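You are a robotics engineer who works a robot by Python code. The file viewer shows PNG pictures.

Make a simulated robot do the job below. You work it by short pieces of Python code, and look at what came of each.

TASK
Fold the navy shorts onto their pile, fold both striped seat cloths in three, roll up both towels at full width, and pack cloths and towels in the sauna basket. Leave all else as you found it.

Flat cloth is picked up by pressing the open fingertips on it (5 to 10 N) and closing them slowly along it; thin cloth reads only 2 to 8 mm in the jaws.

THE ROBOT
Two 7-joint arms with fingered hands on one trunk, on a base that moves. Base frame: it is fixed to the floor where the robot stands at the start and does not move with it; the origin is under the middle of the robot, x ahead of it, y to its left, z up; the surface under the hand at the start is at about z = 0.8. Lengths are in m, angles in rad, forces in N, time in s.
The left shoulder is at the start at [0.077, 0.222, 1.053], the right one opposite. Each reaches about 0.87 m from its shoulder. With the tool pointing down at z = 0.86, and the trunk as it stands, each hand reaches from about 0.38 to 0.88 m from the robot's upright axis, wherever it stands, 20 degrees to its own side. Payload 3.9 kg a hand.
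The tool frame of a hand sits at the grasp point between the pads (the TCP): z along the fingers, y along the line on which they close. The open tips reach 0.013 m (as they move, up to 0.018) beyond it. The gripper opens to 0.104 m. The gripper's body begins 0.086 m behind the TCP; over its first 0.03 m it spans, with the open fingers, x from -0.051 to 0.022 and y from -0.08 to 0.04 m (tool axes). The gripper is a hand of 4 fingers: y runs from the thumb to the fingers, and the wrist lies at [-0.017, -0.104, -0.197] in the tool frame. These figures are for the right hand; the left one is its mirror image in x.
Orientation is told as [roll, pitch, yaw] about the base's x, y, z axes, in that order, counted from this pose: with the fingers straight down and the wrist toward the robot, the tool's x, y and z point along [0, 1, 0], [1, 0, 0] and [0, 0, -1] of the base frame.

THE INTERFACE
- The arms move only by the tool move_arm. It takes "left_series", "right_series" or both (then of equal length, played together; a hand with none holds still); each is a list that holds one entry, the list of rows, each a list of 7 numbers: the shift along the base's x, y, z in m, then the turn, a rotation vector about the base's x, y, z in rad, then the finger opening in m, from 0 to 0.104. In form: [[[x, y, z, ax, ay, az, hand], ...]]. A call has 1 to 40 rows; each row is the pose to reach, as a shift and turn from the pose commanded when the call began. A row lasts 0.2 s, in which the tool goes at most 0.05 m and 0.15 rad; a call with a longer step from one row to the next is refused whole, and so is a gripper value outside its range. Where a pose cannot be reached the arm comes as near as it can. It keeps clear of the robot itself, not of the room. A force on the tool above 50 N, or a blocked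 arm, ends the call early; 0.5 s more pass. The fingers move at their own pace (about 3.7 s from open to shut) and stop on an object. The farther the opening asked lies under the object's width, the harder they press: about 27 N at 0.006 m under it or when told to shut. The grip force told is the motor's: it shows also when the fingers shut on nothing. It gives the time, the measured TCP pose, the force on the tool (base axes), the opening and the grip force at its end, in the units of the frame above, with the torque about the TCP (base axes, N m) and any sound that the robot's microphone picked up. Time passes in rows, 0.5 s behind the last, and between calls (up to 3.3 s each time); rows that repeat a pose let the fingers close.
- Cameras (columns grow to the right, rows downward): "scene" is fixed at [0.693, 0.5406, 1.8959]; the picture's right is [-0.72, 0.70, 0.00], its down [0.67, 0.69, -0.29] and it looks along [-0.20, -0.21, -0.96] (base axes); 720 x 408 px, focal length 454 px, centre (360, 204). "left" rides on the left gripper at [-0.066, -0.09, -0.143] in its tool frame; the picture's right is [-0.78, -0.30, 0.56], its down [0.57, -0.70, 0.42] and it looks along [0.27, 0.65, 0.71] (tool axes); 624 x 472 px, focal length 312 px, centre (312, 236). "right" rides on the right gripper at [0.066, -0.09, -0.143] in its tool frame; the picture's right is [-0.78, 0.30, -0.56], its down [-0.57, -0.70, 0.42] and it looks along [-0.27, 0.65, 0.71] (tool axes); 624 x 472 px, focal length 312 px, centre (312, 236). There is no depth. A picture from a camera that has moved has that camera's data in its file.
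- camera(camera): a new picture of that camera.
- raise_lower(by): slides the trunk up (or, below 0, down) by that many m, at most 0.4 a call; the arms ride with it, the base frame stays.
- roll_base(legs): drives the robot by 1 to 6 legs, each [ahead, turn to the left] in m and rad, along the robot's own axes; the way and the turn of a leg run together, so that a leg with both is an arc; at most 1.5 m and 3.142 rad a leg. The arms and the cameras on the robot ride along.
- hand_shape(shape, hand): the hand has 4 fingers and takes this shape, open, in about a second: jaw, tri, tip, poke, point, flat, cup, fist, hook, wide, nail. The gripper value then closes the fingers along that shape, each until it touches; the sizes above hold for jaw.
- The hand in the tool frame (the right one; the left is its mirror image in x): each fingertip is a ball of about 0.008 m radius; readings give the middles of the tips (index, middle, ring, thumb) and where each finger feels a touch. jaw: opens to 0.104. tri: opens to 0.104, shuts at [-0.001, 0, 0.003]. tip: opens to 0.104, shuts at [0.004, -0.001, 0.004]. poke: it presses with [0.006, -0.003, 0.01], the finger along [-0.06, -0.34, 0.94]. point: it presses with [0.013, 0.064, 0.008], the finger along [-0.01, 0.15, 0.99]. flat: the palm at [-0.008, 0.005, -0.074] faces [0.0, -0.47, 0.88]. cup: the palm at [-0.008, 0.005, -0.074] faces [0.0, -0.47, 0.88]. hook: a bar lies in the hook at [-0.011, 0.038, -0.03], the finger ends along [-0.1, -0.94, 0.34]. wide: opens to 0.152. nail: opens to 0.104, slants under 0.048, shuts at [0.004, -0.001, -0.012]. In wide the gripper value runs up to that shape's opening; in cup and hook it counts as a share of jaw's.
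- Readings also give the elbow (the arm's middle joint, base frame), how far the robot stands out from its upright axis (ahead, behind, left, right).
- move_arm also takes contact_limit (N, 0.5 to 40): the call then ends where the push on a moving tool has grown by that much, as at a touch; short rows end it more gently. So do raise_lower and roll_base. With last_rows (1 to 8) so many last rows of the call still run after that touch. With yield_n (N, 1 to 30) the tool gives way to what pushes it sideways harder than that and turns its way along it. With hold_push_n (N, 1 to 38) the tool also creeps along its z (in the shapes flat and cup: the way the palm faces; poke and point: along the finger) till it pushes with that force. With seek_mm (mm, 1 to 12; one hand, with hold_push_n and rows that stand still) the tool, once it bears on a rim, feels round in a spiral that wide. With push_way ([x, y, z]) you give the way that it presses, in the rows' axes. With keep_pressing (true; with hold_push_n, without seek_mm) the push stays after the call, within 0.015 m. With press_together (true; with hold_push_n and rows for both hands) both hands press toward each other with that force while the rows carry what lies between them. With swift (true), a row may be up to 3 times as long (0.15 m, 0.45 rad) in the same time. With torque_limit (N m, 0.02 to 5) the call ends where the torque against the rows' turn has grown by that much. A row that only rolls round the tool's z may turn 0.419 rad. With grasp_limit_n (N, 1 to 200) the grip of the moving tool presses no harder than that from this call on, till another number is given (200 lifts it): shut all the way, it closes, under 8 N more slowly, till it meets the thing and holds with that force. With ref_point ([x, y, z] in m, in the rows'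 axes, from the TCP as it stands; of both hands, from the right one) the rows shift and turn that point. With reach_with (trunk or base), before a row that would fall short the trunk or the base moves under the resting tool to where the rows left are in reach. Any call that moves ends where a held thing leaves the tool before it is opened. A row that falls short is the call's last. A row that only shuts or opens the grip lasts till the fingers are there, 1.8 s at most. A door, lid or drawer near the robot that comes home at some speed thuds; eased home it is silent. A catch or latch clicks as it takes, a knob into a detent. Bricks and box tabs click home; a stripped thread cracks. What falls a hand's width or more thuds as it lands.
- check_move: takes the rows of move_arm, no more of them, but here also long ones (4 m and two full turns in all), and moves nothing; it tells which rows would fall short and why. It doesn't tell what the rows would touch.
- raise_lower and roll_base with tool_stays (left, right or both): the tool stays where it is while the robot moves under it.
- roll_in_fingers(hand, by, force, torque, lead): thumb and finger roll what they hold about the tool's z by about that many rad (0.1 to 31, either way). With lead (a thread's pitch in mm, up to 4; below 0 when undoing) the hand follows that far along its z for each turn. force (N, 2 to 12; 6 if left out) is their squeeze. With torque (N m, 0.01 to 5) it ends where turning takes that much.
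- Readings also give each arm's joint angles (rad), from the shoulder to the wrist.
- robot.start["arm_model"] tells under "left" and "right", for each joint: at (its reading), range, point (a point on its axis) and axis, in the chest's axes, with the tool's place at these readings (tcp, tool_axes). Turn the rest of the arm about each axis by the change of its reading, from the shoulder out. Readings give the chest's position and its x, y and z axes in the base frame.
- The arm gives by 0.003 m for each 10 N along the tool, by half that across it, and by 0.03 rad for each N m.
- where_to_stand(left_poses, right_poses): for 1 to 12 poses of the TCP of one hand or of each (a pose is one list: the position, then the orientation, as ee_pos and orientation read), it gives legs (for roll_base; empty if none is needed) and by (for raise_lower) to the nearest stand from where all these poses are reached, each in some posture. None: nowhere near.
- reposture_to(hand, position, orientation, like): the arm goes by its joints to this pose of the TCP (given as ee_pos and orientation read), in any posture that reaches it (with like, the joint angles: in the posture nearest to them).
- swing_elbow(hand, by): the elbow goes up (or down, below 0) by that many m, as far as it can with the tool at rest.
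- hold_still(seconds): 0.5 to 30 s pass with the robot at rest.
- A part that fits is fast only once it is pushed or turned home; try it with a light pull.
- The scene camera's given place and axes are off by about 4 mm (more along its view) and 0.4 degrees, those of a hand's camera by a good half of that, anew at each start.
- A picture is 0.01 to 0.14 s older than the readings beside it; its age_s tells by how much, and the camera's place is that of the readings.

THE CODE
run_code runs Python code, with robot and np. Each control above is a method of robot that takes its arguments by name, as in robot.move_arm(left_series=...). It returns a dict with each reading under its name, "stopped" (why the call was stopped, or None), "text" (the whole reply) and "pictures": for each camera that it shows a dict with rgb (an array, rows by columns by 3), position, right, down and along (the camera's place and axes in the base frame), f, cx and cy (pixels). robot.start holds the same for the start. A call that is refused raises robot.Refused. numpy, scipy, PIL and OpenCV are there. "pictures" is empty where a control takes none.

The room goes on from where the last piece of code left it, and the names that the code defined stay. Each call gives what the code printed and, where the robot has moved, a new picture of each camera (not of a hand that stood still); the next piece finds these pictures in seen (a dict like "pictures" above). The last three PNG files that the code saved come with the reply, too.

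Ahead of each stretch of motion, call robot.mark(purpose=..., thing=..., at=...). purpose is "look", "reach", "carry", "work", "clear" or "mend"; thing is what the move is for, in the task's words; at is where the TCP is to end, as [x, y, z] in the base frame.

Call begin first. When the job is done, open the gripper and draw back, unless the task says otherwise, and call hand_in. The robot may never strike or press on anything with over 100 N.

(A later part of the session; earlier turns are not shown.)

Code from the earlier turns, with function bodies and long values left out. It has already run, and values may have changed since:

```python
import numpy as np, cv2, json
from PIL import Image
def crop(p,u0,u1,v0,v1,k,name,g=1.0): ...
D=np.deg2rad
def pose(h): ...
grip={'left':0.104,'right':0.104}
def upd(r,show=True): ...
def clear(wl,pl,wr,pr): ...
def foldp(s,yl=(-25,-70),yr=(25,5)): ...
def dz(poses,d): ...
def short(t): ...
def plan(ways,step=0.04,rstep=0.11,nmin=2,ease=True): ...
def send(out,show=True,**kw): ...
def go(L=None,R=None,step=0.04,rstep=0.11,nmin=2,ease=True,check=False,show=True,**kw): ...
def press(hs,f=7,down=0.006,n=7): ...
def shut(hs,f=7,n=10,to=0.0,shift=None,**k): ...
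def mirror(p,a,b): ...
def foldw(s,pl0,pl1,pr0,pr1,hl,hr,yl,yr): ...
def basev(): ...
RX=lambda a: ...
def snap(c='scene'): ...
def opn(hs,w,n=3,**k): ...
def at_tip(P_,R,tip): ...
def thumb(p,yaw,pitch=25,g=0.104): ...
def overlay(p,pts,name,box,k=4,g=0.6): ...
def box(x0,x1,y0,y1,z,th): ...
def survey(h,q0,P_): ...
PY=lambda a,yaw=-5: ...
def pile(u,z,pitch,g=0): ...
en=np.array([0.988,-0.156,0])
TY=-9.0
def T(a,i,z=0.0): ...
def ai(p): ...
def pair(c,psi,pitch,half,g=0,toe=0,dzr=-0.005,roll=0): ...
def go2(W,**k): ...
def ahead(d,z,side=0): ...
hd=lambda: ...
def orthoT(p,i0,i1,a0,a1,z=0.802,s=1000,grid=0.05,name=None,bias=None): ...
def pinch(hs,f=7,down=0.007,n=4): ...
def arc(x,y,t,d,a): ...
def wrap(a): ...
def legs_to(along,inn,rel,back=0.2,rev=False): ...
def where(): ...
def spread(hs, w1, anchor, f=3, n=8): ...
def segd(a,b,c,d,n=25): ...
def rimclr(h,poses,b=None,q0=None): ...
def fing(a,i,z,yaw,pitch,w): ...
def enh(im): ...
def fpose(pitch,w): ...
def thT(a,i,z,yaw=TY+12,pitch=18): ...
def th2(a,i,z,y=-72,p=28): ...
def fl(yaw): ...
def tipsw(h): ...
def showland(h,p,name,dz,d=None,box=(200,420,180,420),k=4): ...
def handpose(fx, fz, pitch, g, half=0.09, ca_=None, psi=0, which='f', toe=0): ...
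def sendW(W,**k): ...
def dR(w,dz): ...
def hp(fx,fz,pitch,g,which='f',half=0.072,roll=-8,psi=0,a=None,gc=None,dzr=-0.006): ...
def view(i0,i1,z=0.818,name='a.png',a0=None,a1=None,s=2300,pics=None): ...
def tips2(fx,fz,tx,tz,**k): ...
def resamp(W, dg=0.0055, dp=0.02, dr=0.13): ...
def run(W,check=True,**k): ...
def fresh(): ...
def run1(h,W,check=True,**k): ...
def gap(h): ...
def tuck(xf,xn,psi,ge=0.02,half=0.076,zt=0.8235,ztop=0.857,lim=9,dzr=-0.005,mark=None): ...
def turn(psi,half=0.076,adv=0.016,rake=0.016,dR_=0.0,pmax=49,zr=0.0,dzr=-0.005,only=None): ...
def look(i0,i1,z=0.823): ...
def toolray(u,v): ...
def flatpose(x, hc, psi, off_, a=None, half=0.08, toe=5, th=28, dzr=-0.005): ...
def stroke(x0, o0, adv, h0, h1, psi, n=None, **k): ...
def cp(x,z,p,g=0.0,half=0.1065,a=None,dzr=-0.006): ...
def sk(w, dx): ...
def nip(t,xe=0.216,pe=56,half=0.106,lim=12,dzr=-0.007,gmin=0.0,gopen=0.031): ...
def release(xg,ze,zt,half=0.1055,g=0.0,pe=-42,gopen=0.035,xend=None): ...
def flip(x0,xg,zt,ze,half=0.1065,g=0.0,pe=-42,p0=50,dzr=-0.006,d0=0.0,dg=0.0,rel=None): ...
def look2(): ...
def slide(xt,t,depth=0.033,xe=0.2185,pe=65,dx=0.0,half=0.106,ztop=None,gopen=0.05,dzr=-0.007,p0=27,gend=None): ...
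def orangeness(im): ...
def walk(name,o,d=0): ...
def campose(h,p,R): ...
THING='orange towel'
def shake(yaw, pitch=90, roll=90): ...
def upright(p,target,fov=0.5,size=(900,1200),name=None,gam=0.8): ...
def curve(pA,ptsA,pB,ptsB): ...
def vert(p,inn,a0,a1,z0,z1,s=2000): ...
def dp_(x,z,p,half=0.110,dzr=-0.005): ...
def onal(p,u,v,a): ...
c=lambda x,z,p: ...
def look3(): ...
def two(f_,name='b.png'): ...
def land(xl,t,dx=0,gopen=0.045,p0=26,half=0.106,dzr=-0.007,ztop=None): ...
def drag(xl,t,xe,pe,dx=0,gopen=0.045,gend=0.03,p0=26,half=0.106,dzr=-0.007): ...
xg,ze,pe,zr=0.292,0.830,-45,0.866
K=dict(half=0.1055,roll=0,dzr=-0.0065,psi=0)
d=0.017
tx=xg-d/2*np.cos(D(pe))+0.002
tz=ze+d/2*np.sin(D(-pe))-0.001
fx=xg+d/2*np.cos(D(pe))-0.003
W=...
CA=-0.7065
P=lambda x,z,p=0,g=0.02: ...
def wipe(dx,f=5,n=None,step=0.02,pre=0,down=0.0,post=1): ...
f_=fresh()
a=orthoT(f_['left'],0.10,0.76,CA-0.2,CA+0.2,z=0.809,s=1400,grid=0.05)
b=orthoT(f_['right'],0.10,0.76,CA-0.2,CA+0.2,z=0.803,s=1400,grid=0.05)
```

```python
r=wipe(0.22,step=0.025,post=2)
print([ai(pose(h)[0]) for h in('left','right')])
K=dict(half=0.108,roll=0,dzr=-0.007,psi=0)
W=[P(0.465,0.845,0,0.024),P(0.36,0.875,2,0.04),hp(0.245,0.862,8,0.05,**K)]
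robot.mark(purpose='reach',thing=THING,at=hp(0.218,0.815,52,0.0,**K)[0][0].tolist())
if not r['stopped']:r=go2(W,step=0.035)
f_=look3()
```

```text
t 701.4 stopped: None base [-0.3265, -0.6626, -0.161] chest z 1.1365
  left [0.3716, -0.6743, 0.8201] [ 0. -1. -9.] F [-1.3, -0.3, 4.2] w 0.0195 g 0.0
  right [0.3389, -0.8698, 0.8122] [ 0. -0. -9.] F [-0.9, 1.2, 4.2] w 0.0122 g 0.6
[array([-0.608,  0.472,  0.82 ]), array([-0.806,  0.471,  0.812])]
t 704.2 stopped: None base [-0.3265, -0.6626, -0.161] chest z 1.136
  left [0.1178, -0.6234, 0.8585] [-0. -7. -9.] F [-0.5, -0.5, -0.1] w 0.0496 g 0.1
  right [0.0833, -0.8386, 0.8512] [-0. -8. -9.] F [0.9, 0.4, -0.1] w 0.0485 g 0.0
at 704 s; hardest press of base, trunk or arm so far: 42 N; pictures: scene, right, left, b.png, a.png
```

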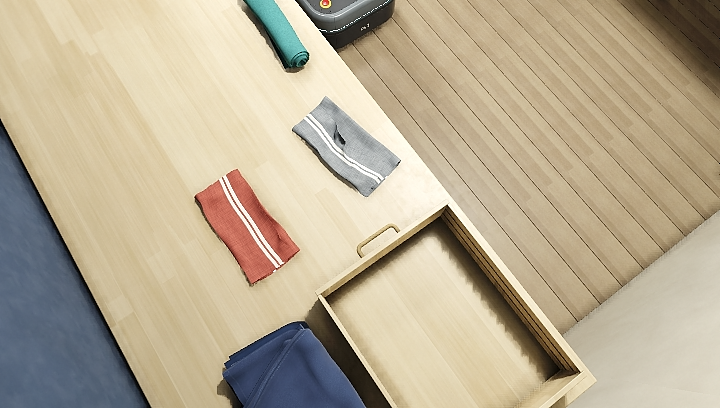

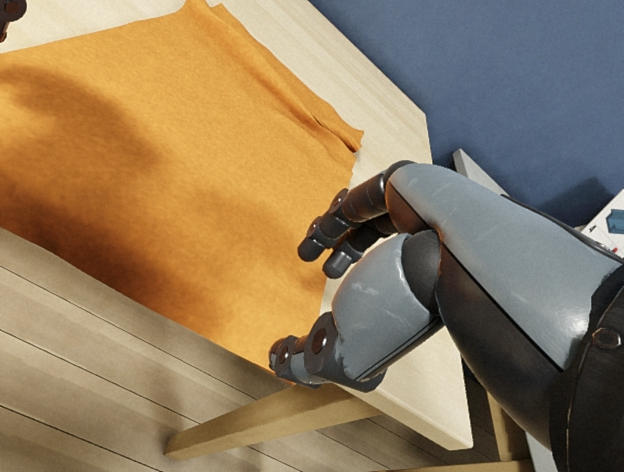

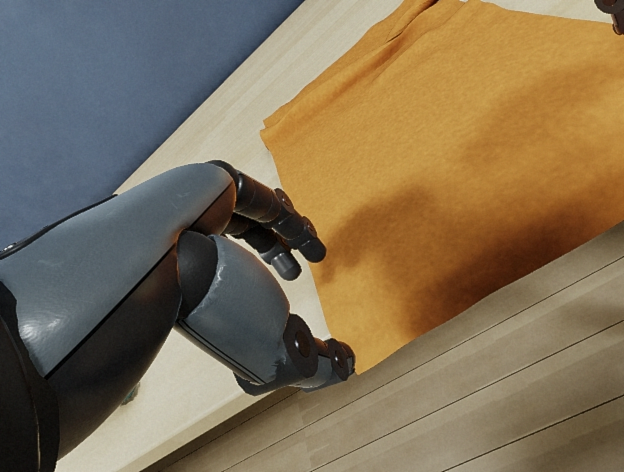

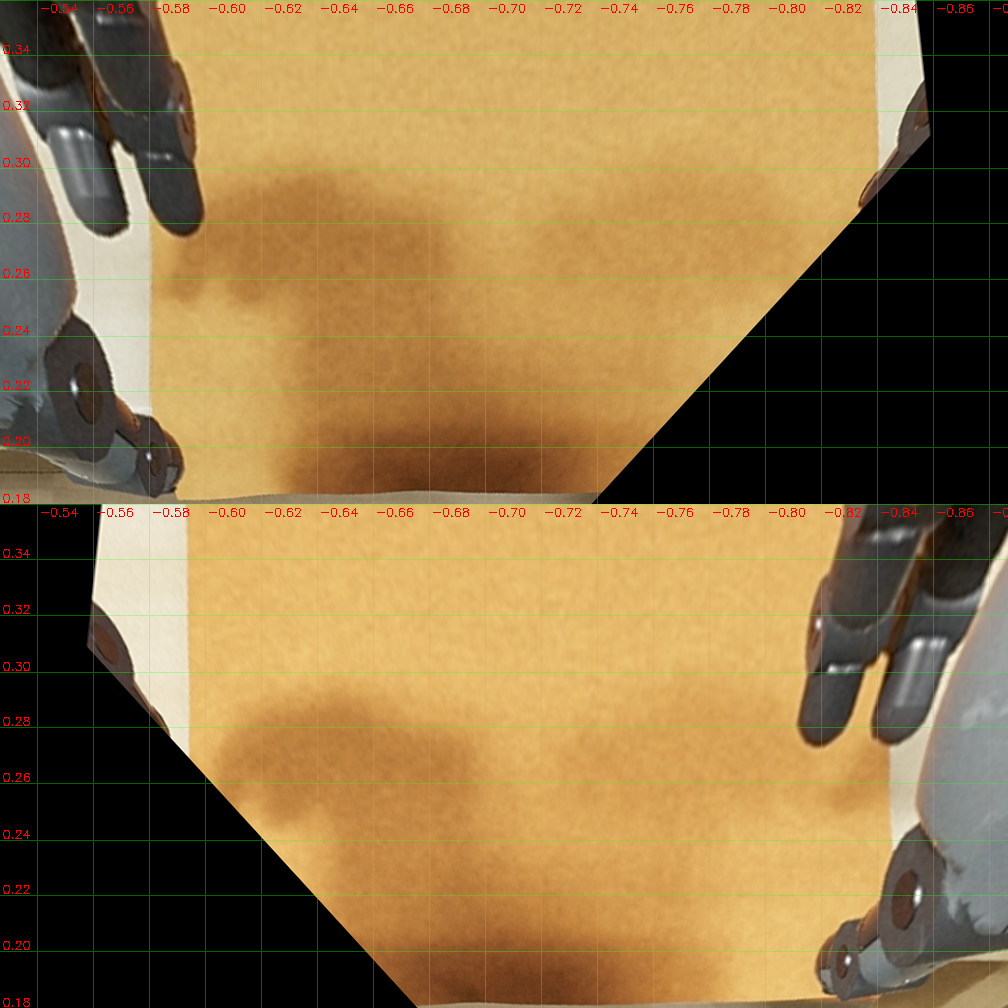

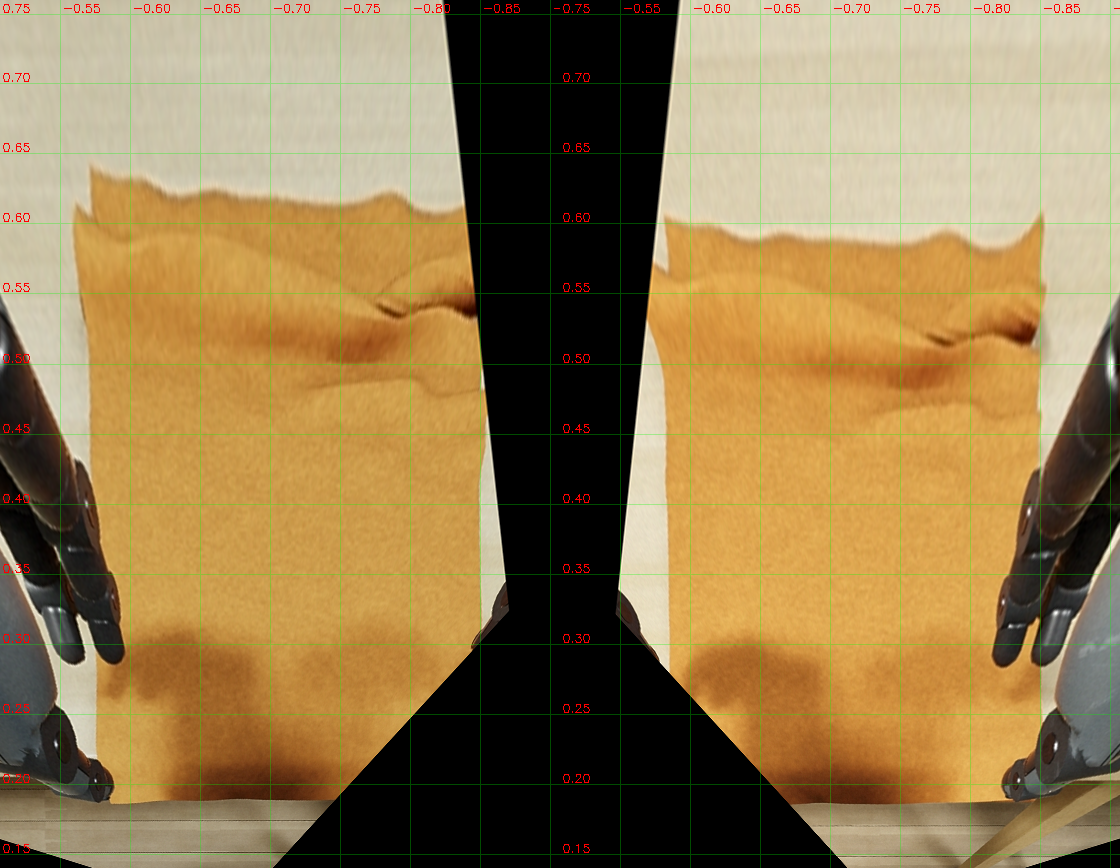

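```python
CA=-0.711;H=0.107
K=dict(half=H,roll=0,dzr=-0.007,psi=0)
W=[hp(0.228,0.838,26,0.046,**K),hp(0.217,0.822,44,0.032,**K),hp(0.2135,0.8185,52,0.012,**K),hp(0.2135,0.818,52,0.003,**K)]
W+=[tuple((a[0],a[1],0.0) for a in W[-1])]*10
robot.mark(purpose='reach',thing=THING,at=W[-1][0][0].tolist())
r=run(W,dp=0.012,dr=0.125,grasp_limit_n=20);print(gap('left'),gap('right'))
fa=fresh();two(fa,'a.png')
c=lambda x,z,p,k=0:sk(cp(x,z,p,half=H+0.0005),0.006*k)
W=[c(0.194,0.824,49),c(0.184,0.834,45),c(0.192,0.846,29,.1),c(0.213,0.854,4,.4),c(0.238,0.847,-21,.7),c(0.264,0.828,-42,1)]
robot.mark(purpose='work',thing=THING,at=W[-1][0][0].tolist())
if not r['stopped']:r=run(W,dp=0.012,dr=0.125)
f_=fresh();view(0.18,0.36,z=0.816,pics={'left':f_['left'],'right':f_['right']},name='b.png',s=2800)
```

```text
t 707.5 stopped: None base [-0.3265, -0.6626, -0.161] chest z 1.1373
  left [0.1063, -0.6286, 0.8129] [  0. -52.  -9.] F [-0.6, -1.8, -1.5] w 0.0 g 17.7
  right [0.0737, -0.8399, 0.8063] [ -0. -52.  -9.] F [0.1, 0.9, -0.2] w 0.0 g 20.1
-0.007800000000000001 -0.0072000000000000015
t 711.6 stopped: None base [-0.3265, -0.6626, -0.161] chest z 1.1363
  left [0.1705, -0.6387, 0.8276] [-0. 42. -9.] F [-0.4, 0.4, 1.8] w 0.0 g 2.9
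  right [0.1306, -0.8489, 0.8215] [ 0. 42. -9.] F [0.6, 0.7, -0.2] w 0.0 g 19.9
at 712 s; hardest press of base, trunk or arm so far: 42 N; pictures: scene, right, left, a.png, b.png
```

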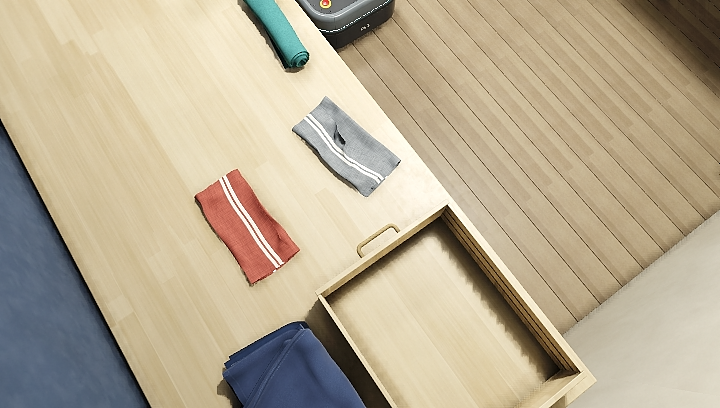

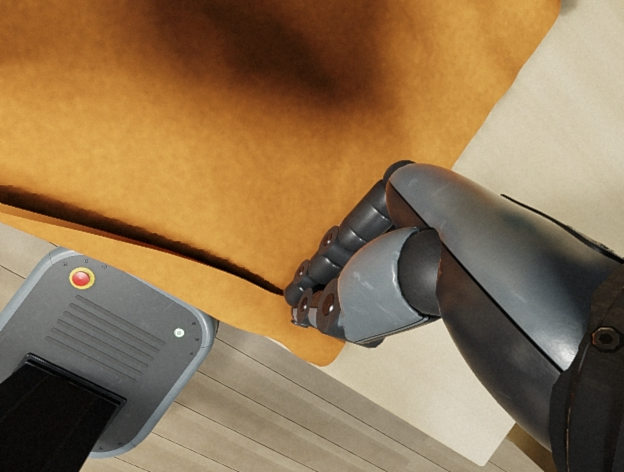

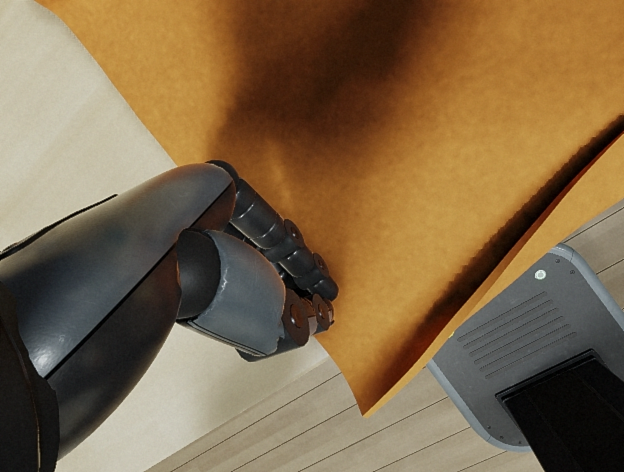

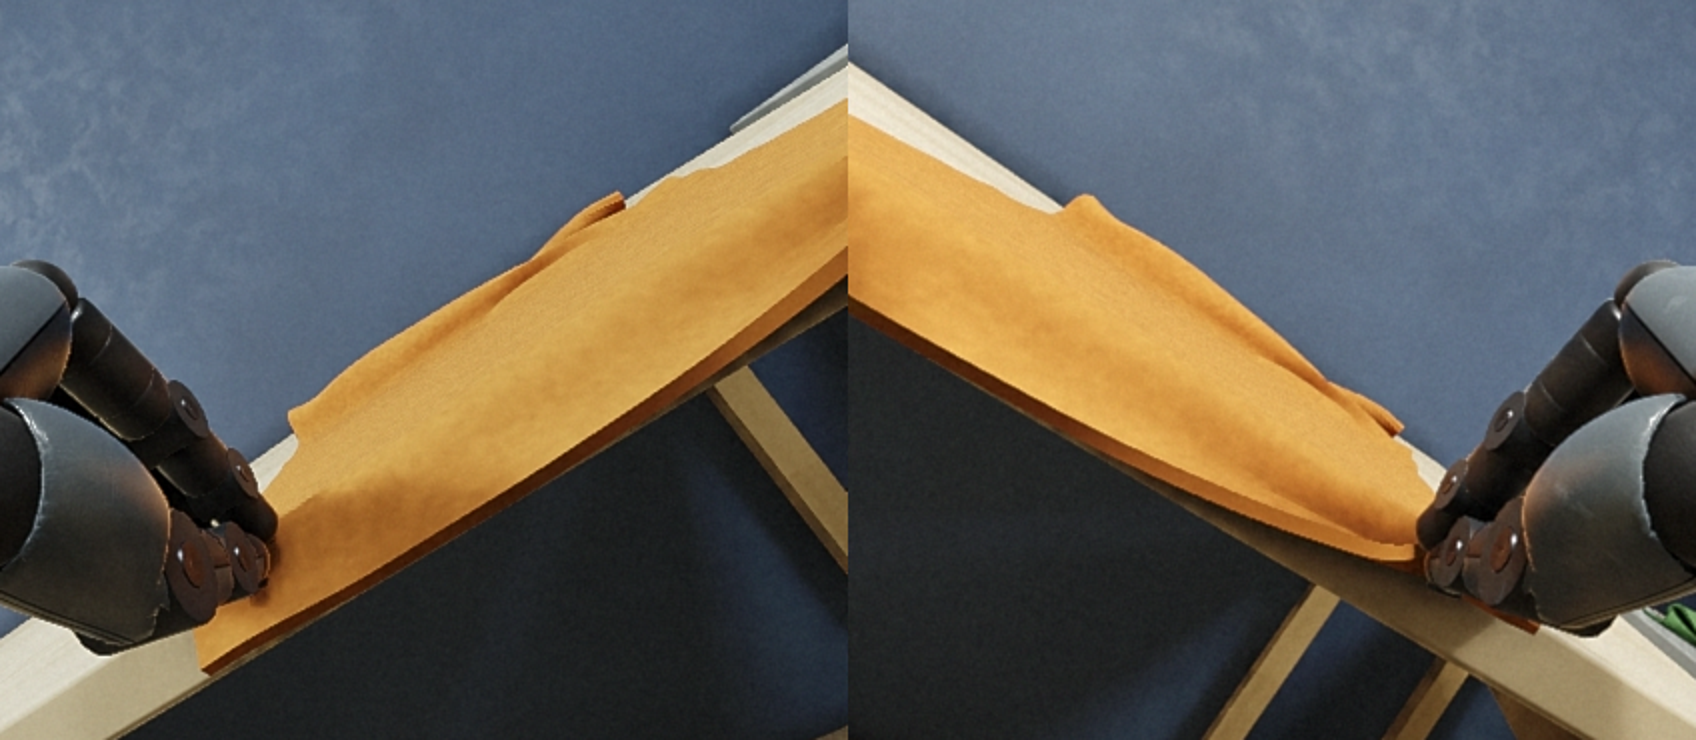

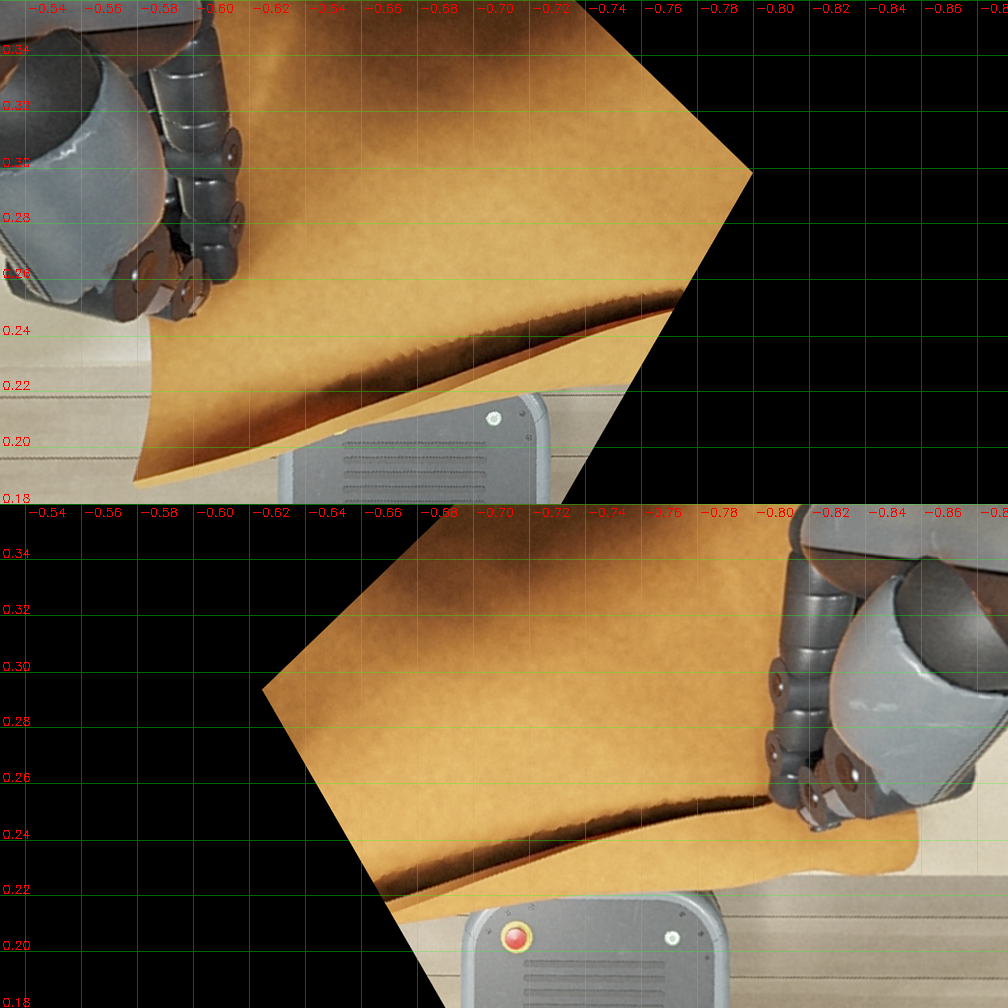

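```python
K=dict(half=0.106,roll=0,dzr=-0.007,psi=0)
W=[cp(0.262,0.850,-30,g=0.016,half=0.106),hp(0.25,0.866,-4,0.04,**K),hp(0.233,0.850,24,0.055,**K),hp(0.222,0.827,45,0.04,**K),hp(0.218,0.819,52,0.016,**K),hp(0.2175,0.818,52,0.003,**K)]
W+=[tuple((a[0],a[1],0.0) for a in W[-1])]*10
robot.mark(purpose='mend',thing=THING,at=W[-1][0][0].tolist())
r=run1('left',W,dp=0.014,dr=0.13,grasp_limit_n=20);print(gap('left'),gap('right'))
f_=fresh();two(f_,'a.png')
```

```text
t 717.5 stopped: None base [-0.3265, -0.6626, -0.161] chest z 1.1368
  left [0.111, -0.6301, 0.8133] [ -1. -52.  -8.] F [-0.4, -1.9, -0.3] w 0.0 g 20.3
  right [0.1303, -0.849, 0.8215] [ 0. 42. -9.] F [0.6, 0.6, -0.1] w 0.0 g 19.8
-0.003700000000000002 -0.0092
at 718 s; hardest press of base, trunk or arm so far: 42 N; pictures: scene, left, a.png
```

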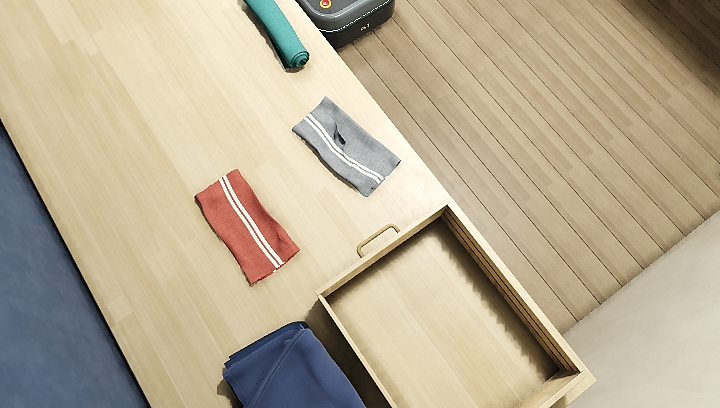

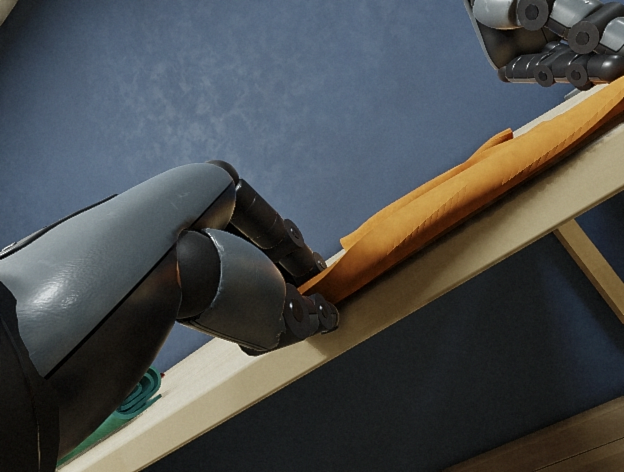

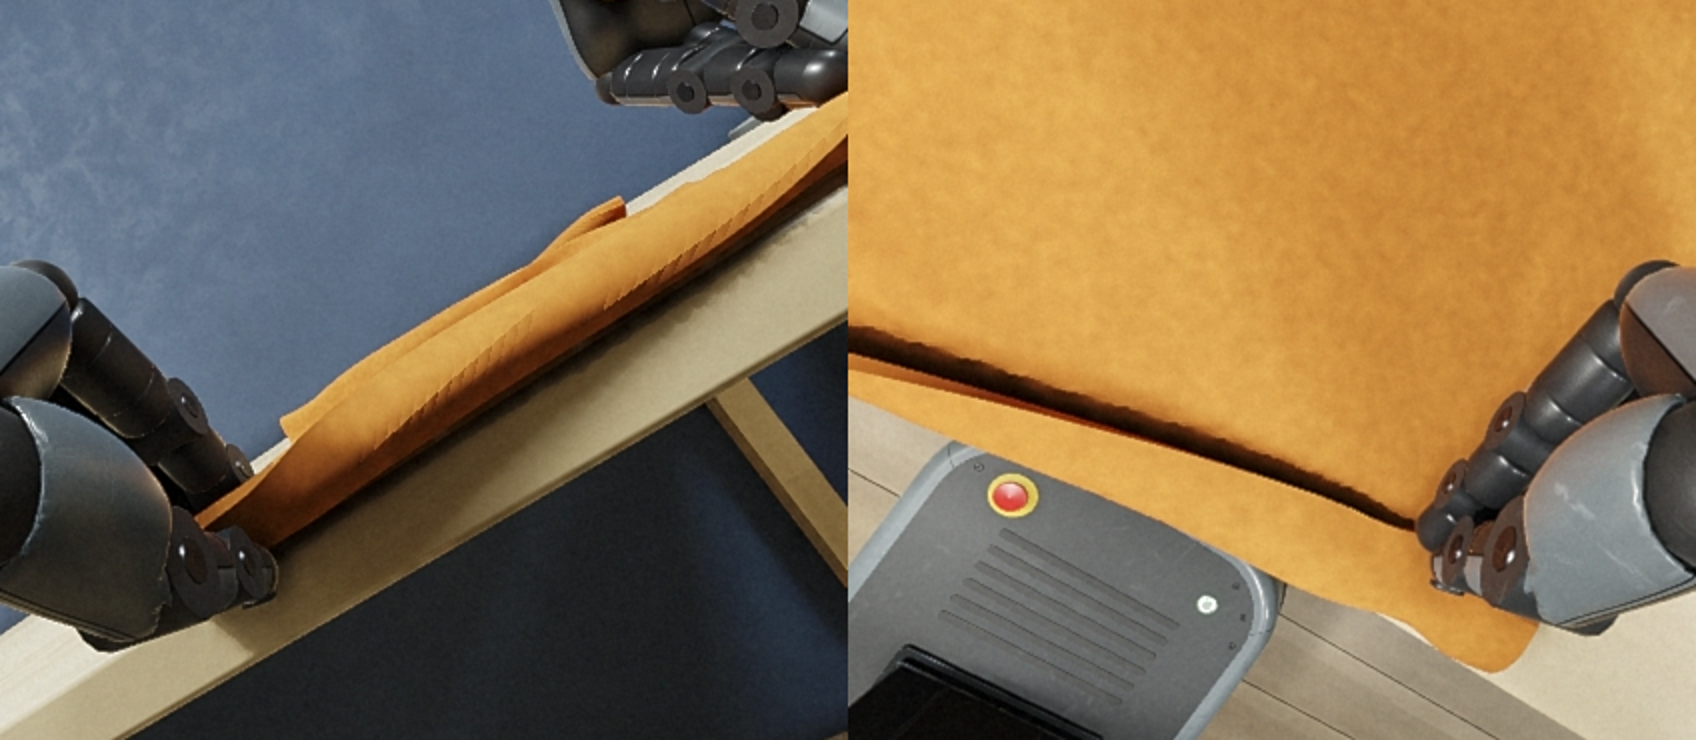

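```python
def lr(a,b,half=0.1055): return (cp(*a,half=half)[0],cp(*b,half=half)[1])
W=[lr((0.200,0.824,48),(0.252,0.832,-36)),lr((0.194,0.834,42),(0.246,0.836,-30)),lr((0.203,0.846,26),(0.246,0.840,-26)),lr((0.223,0.853,2),(0.251,0.843,-26)),lr((0.247,0.846,-22),(0.267,0.838,-33),0.106),lr((0.271,0.828,-42),(0.287,0.826,-42),0.1065)]
robot.mark(purpose='work',thing=THING,at=W[-1][0][0].tolist())
r=run(W,dp=0.012,dr=0.125)
f_=fresh();view(0.18,0.36,z=0.816,pics={'left':f_['left'],'right':f_['right']},name='b.png',s=2800)
```

```text
t 720.8 stopped: None base [-0.3265, -0.6626, -0.161] chest z 1.1369
  left [0.1744, -0.6396, 0.8274] [-0. 42. -9.] F [0.0, 0.6, 1.7] w 0.0 g 20.0
  right [0.1564, -0.8524, 0.8197] [ 0. 42. -9.] F [0.8, 0.2, -0.1] w 0.0 g 20.3
at 721 s; hardest press of base, trunk or arm so far: 42 N; pictures: scene, right, left, b.png
```

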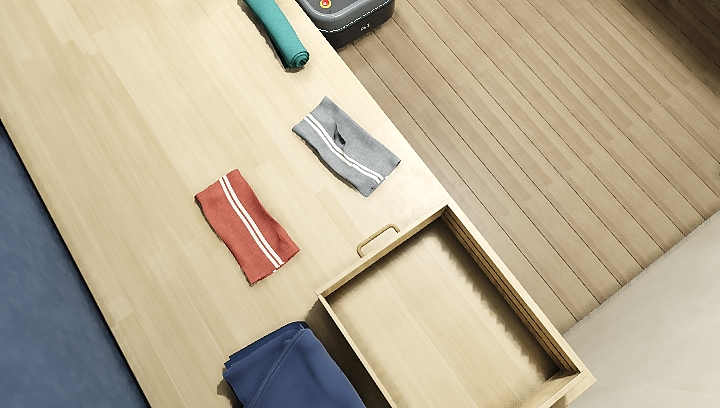

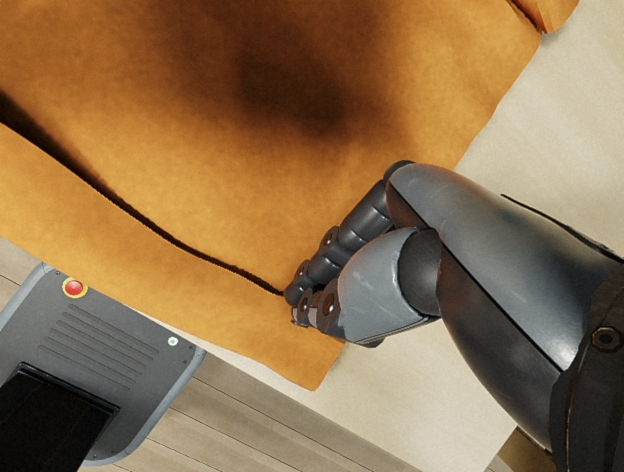

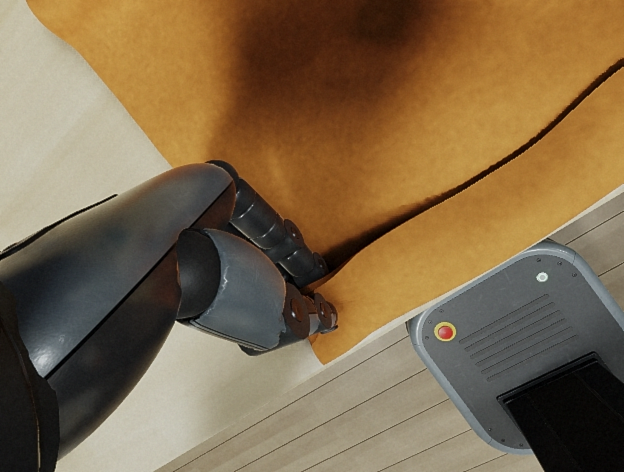

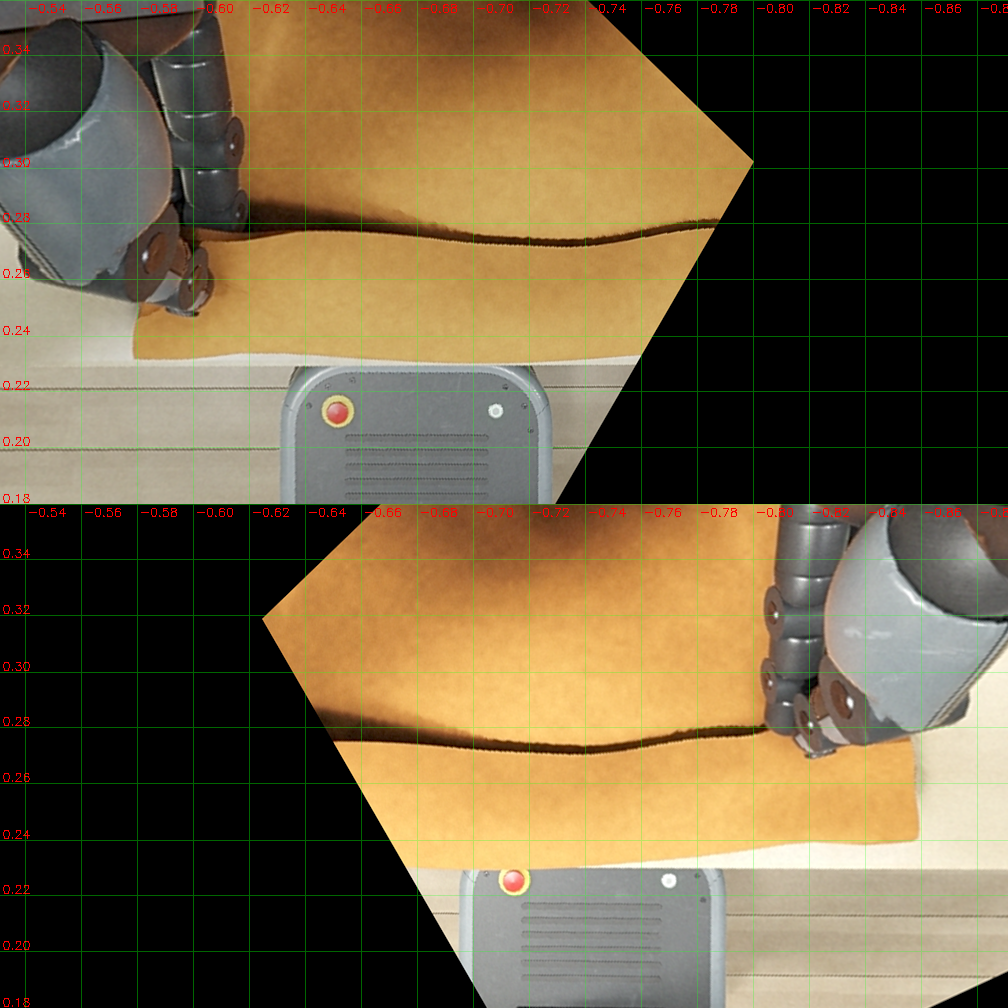

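```python
def rel_(xg,ze,pe,zr,dx=0,half=0.1055,gopen=0.04,d=0.017,xend=None):
    K=dict(half=half,roll=0,dzr=-0.0065,psi=0)
    tx=xg-d/2*np.cos(D(pe))+0.002;tz=ze+d/2*np.sin(D(-pe))-0.002;fx=xg+d/2*np.cos(D(pe))-0.003
    return [sk(w,dx) for w in[tips2(fx+0.012,0.8205,tx,tz,**K),tips2(fx+0.026,0.8215,tx,tz+0.001,**K),tips2(fx+0.029,zr-0.012,tx-0.001,zr+0.004,**K),hp(xend or xg,zr,-4,gopen,**K)]]
W=[lr((0.288,0.827,-43),(0.298,0.825,-43),0.1065)]+rel_(0.292,0.826,-43,0.860,dx=-0.008,xend=0.285)
robot.mark(purpose='work',thing=THING,at=W[-1][0][0].tolist())
r=run(W,dp=0.012,dr=0.125)
f_=look3()
```

```text
t 723.9 stopped: None base [-0.3265, -0.6626, -0.161] chest z 1.1364
  left [0.1556, -0.6376, 0.8669] [-0.  4. -9.] F [-0.4, -0.4, 0.3] w 0.0389 g 0.1
  right [0.1309, -0.8475, 0.86] [-0.  4. -9.] F [0.3, 0.6, -0.5] w 0.0384 g 0.0
at 724 s; hardest press of base, trunk or arm so far: 42 N; pictures: scene, right, left, b.png, a.png
```

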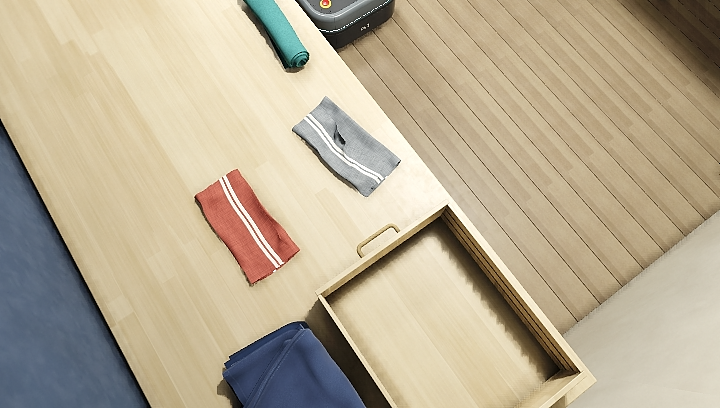

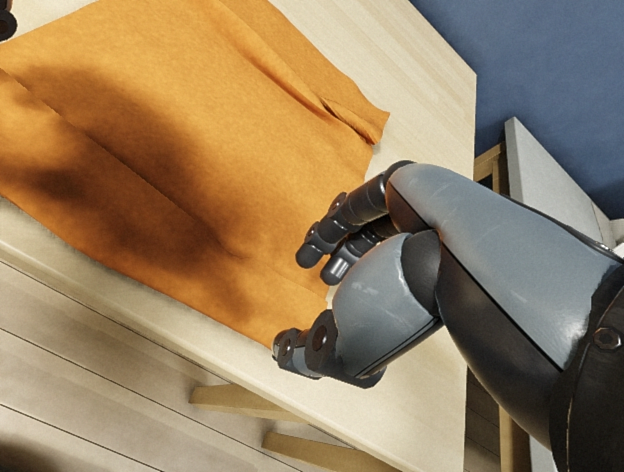

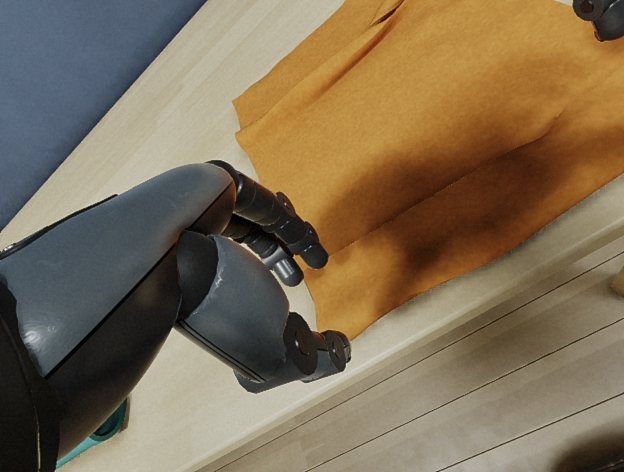

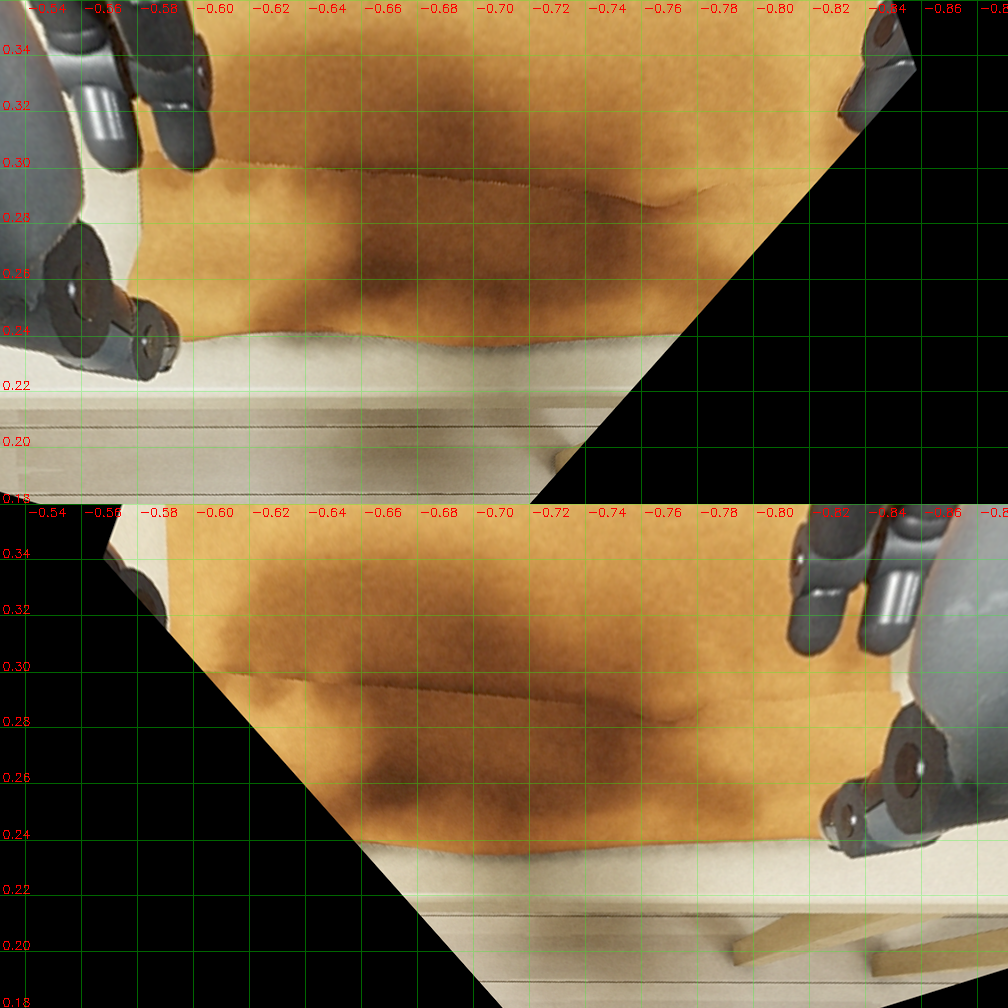

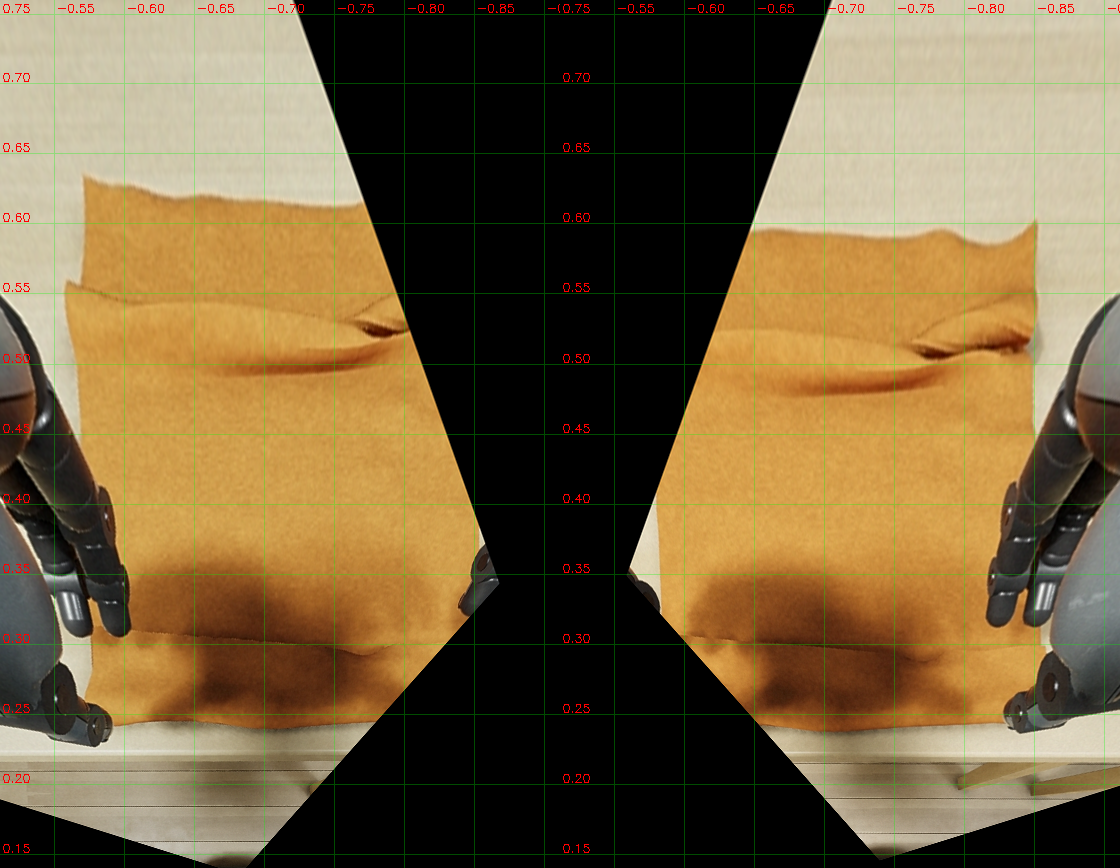

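```python
CA=-0.7105
K=dict(half=0.104,roll=0,dzr=-0.0065,psi=0)
def t2(L,R): return (tips2(*L,**K)[0],tips2(*R,**K)[1])
W=[t2((0.309,0.840,0.280,0.846),(0.302,0.840,0.272,0.846)),t2((0.314,0.822,0.290,0.826),(0.304,0.822,0.278,0.826)),t2((0.314,0.8143,0.290,0.8175),(0.304,0.8143,0.278,0.8175))]
robot.mark(purpose='work',thing=THING,at=t2((0.272,0.8143,0.227,0.8175),(0.251,0.8143,0.226,0.8175))[0][0].tolist())
r=run(W,dp=0.012,dr=0.125)
r=run([t2((0.272,0.8143,0.227,0.8172),(0.251,0.8143,0.226,0.8172))],dp=0.011,dr=0.125)
f_=look3()
```

```text
t 726.1 stopped: None base [-0.3265, -0.6626, -0.161] chest z 1.1364
  left [0.2052, -0.6469, 0.8201] [ 0.  8. -9.] F [-0.1, -0.2, 1.7] w 0.0078 g 7.0
  right [0.1615, -0.8503, 0.8131] [ 0.  7. -9.] F [1.0, 0.5, 0.2] w 0.0086 g 9.5
t 727.7 stopped: None base [-0.3265, -0.6626, -0.161] chest z 1.1364
  left [0.1517, -0.638, 0.8201] [-0.  4. -9.] F [-0.2, -0.2, 2.6] w 0.0342 g 19.8
  right [0.1089, -0.8421, 0.8139] [ 0.  7. -9.] F [1.7, 0.6, 1.9] w 0.008 g 0.1
at 729 s; hardest press of base, trunk or arm so far: 42 N; pictures: scene, right, left, b.png, a.png
```

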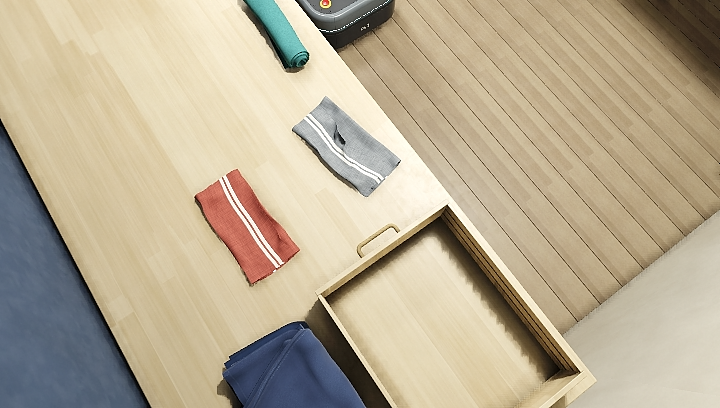

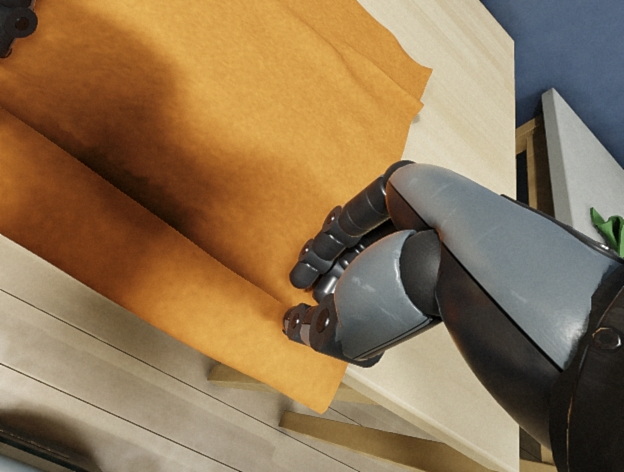

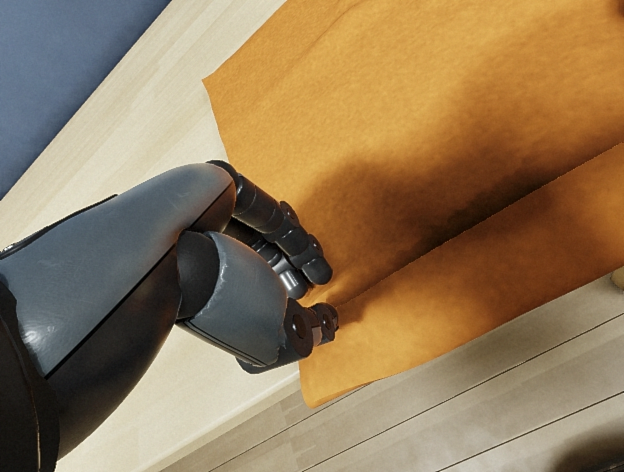

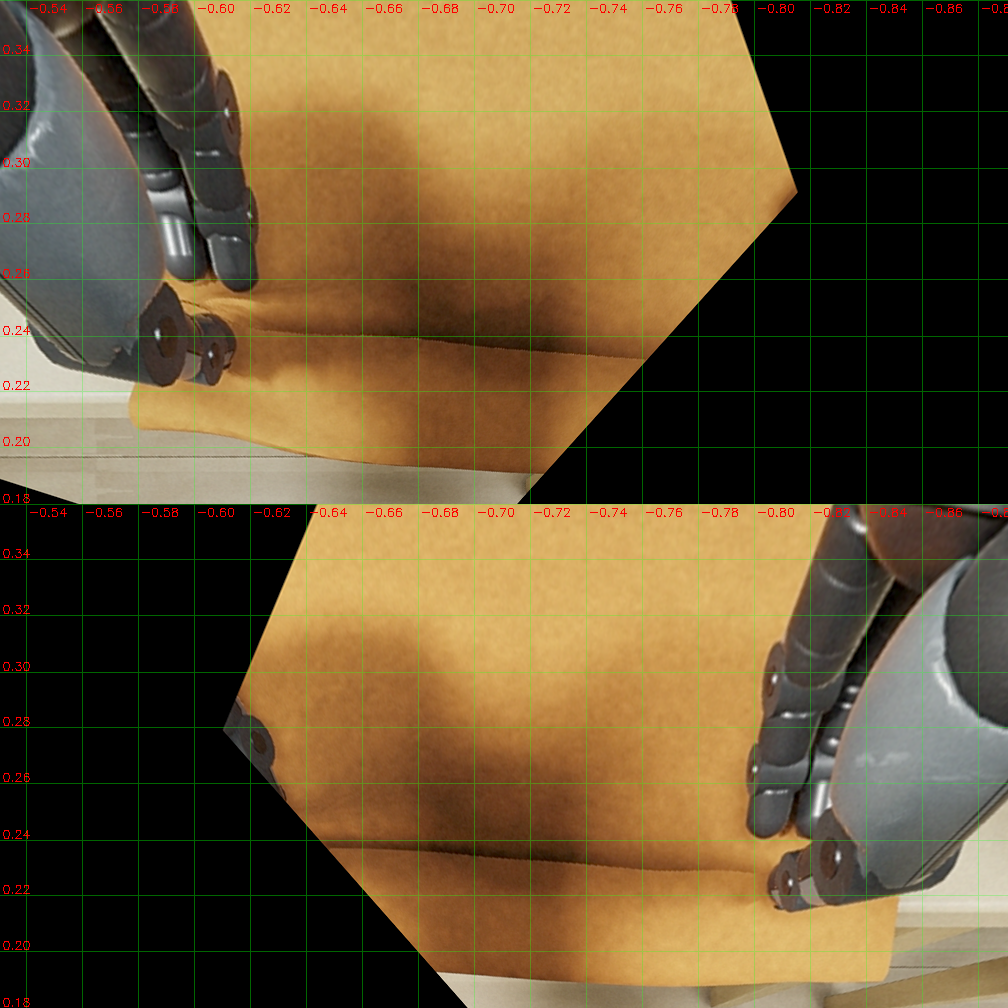

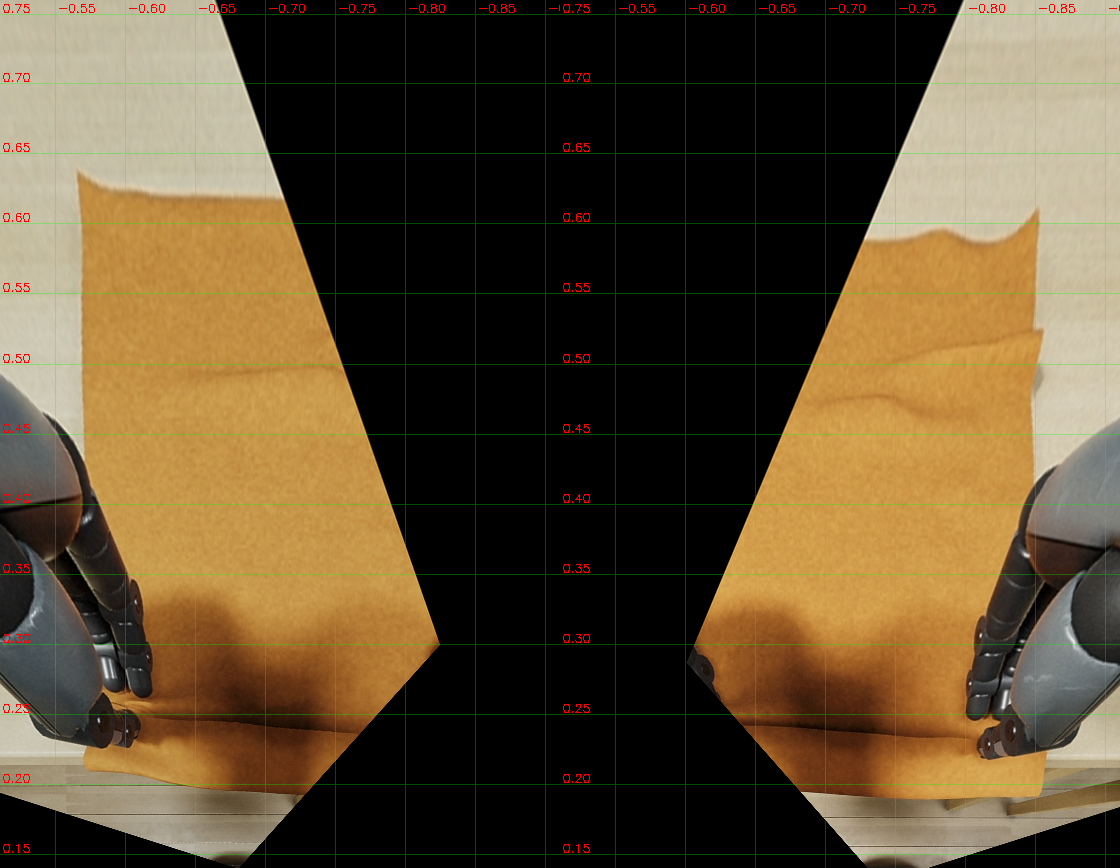

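```python
print([ai(t) for t in tipsw('left')],[ai(t) for t in tipsw('right')],grip)
pl_,Rl_=pose('left');pl_=pl_-[0,0,0.001];gl_=0.014
tL=tipsw('left');print(gap('left'))
pr_,Rr_=pose('right')
K=dict(half=0.106,roll=0,dzr=-0.007,psi=0)
gl_=grip['left']
L1=(pl_-en*0.011,Rl_,gl_)
W=[(L1,(pr_-[0,0,0.001],Rr_,grip['right'])),(L1,(pr_+[0,0,0.016],Rr_,0.012)),(L1,hp(0.232,0.852,8,0.034,**K)[1]),(L1,hp(0.222,0.852,24,0.046,**K)[1])]
robot.mark(purpose='work',thing=THING,at=hp(0.217,0.818,56,0,**K)[1][0].tolist())
r=run(W,dp=0.010,dr=0.125)
f_=fresh();crop(f_['right'],0,420,100,472,4,'a.png',0.75);crop(f_['left'],200,624,100,472,3,'b.png',0.75)
```

```text
[array([-0.615,  0.274,  0.816]), array([-0.596,  0.275,  0.815]), array([-0.575,  0.269,  0.819]), array([-0.607,  0.226,  0.819])] [array([-0.807,  0.251,  0.808]), array([-0.826,  0.25 ,  0.808]), array([-0.846,  0.251,  0.812]), array([-0.815,  0.225,  0.812])] {'left': 0.028093347624677426, 'right': 0.008167637950352032}
0.03075
t 731.6 stopped: None base [-0.3265, -0.6626, -0.161] chest z 1.1359
  left [0.142, -0.6363, 0.8196] [-0.  4. -9.] F [-0.3, -1.2, 4.5] w 0.0147 g 0.5
  right [0.0622, -0.8361, 0.8351] [ -0. -24.  -9.] F [0.5, 0.4, -0.7] w 0.0447 g 0.1
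at 732 s; hardest press of base, trunk or arm so far: 42 N; pictures: scene, right, left, a.png, b.png
```

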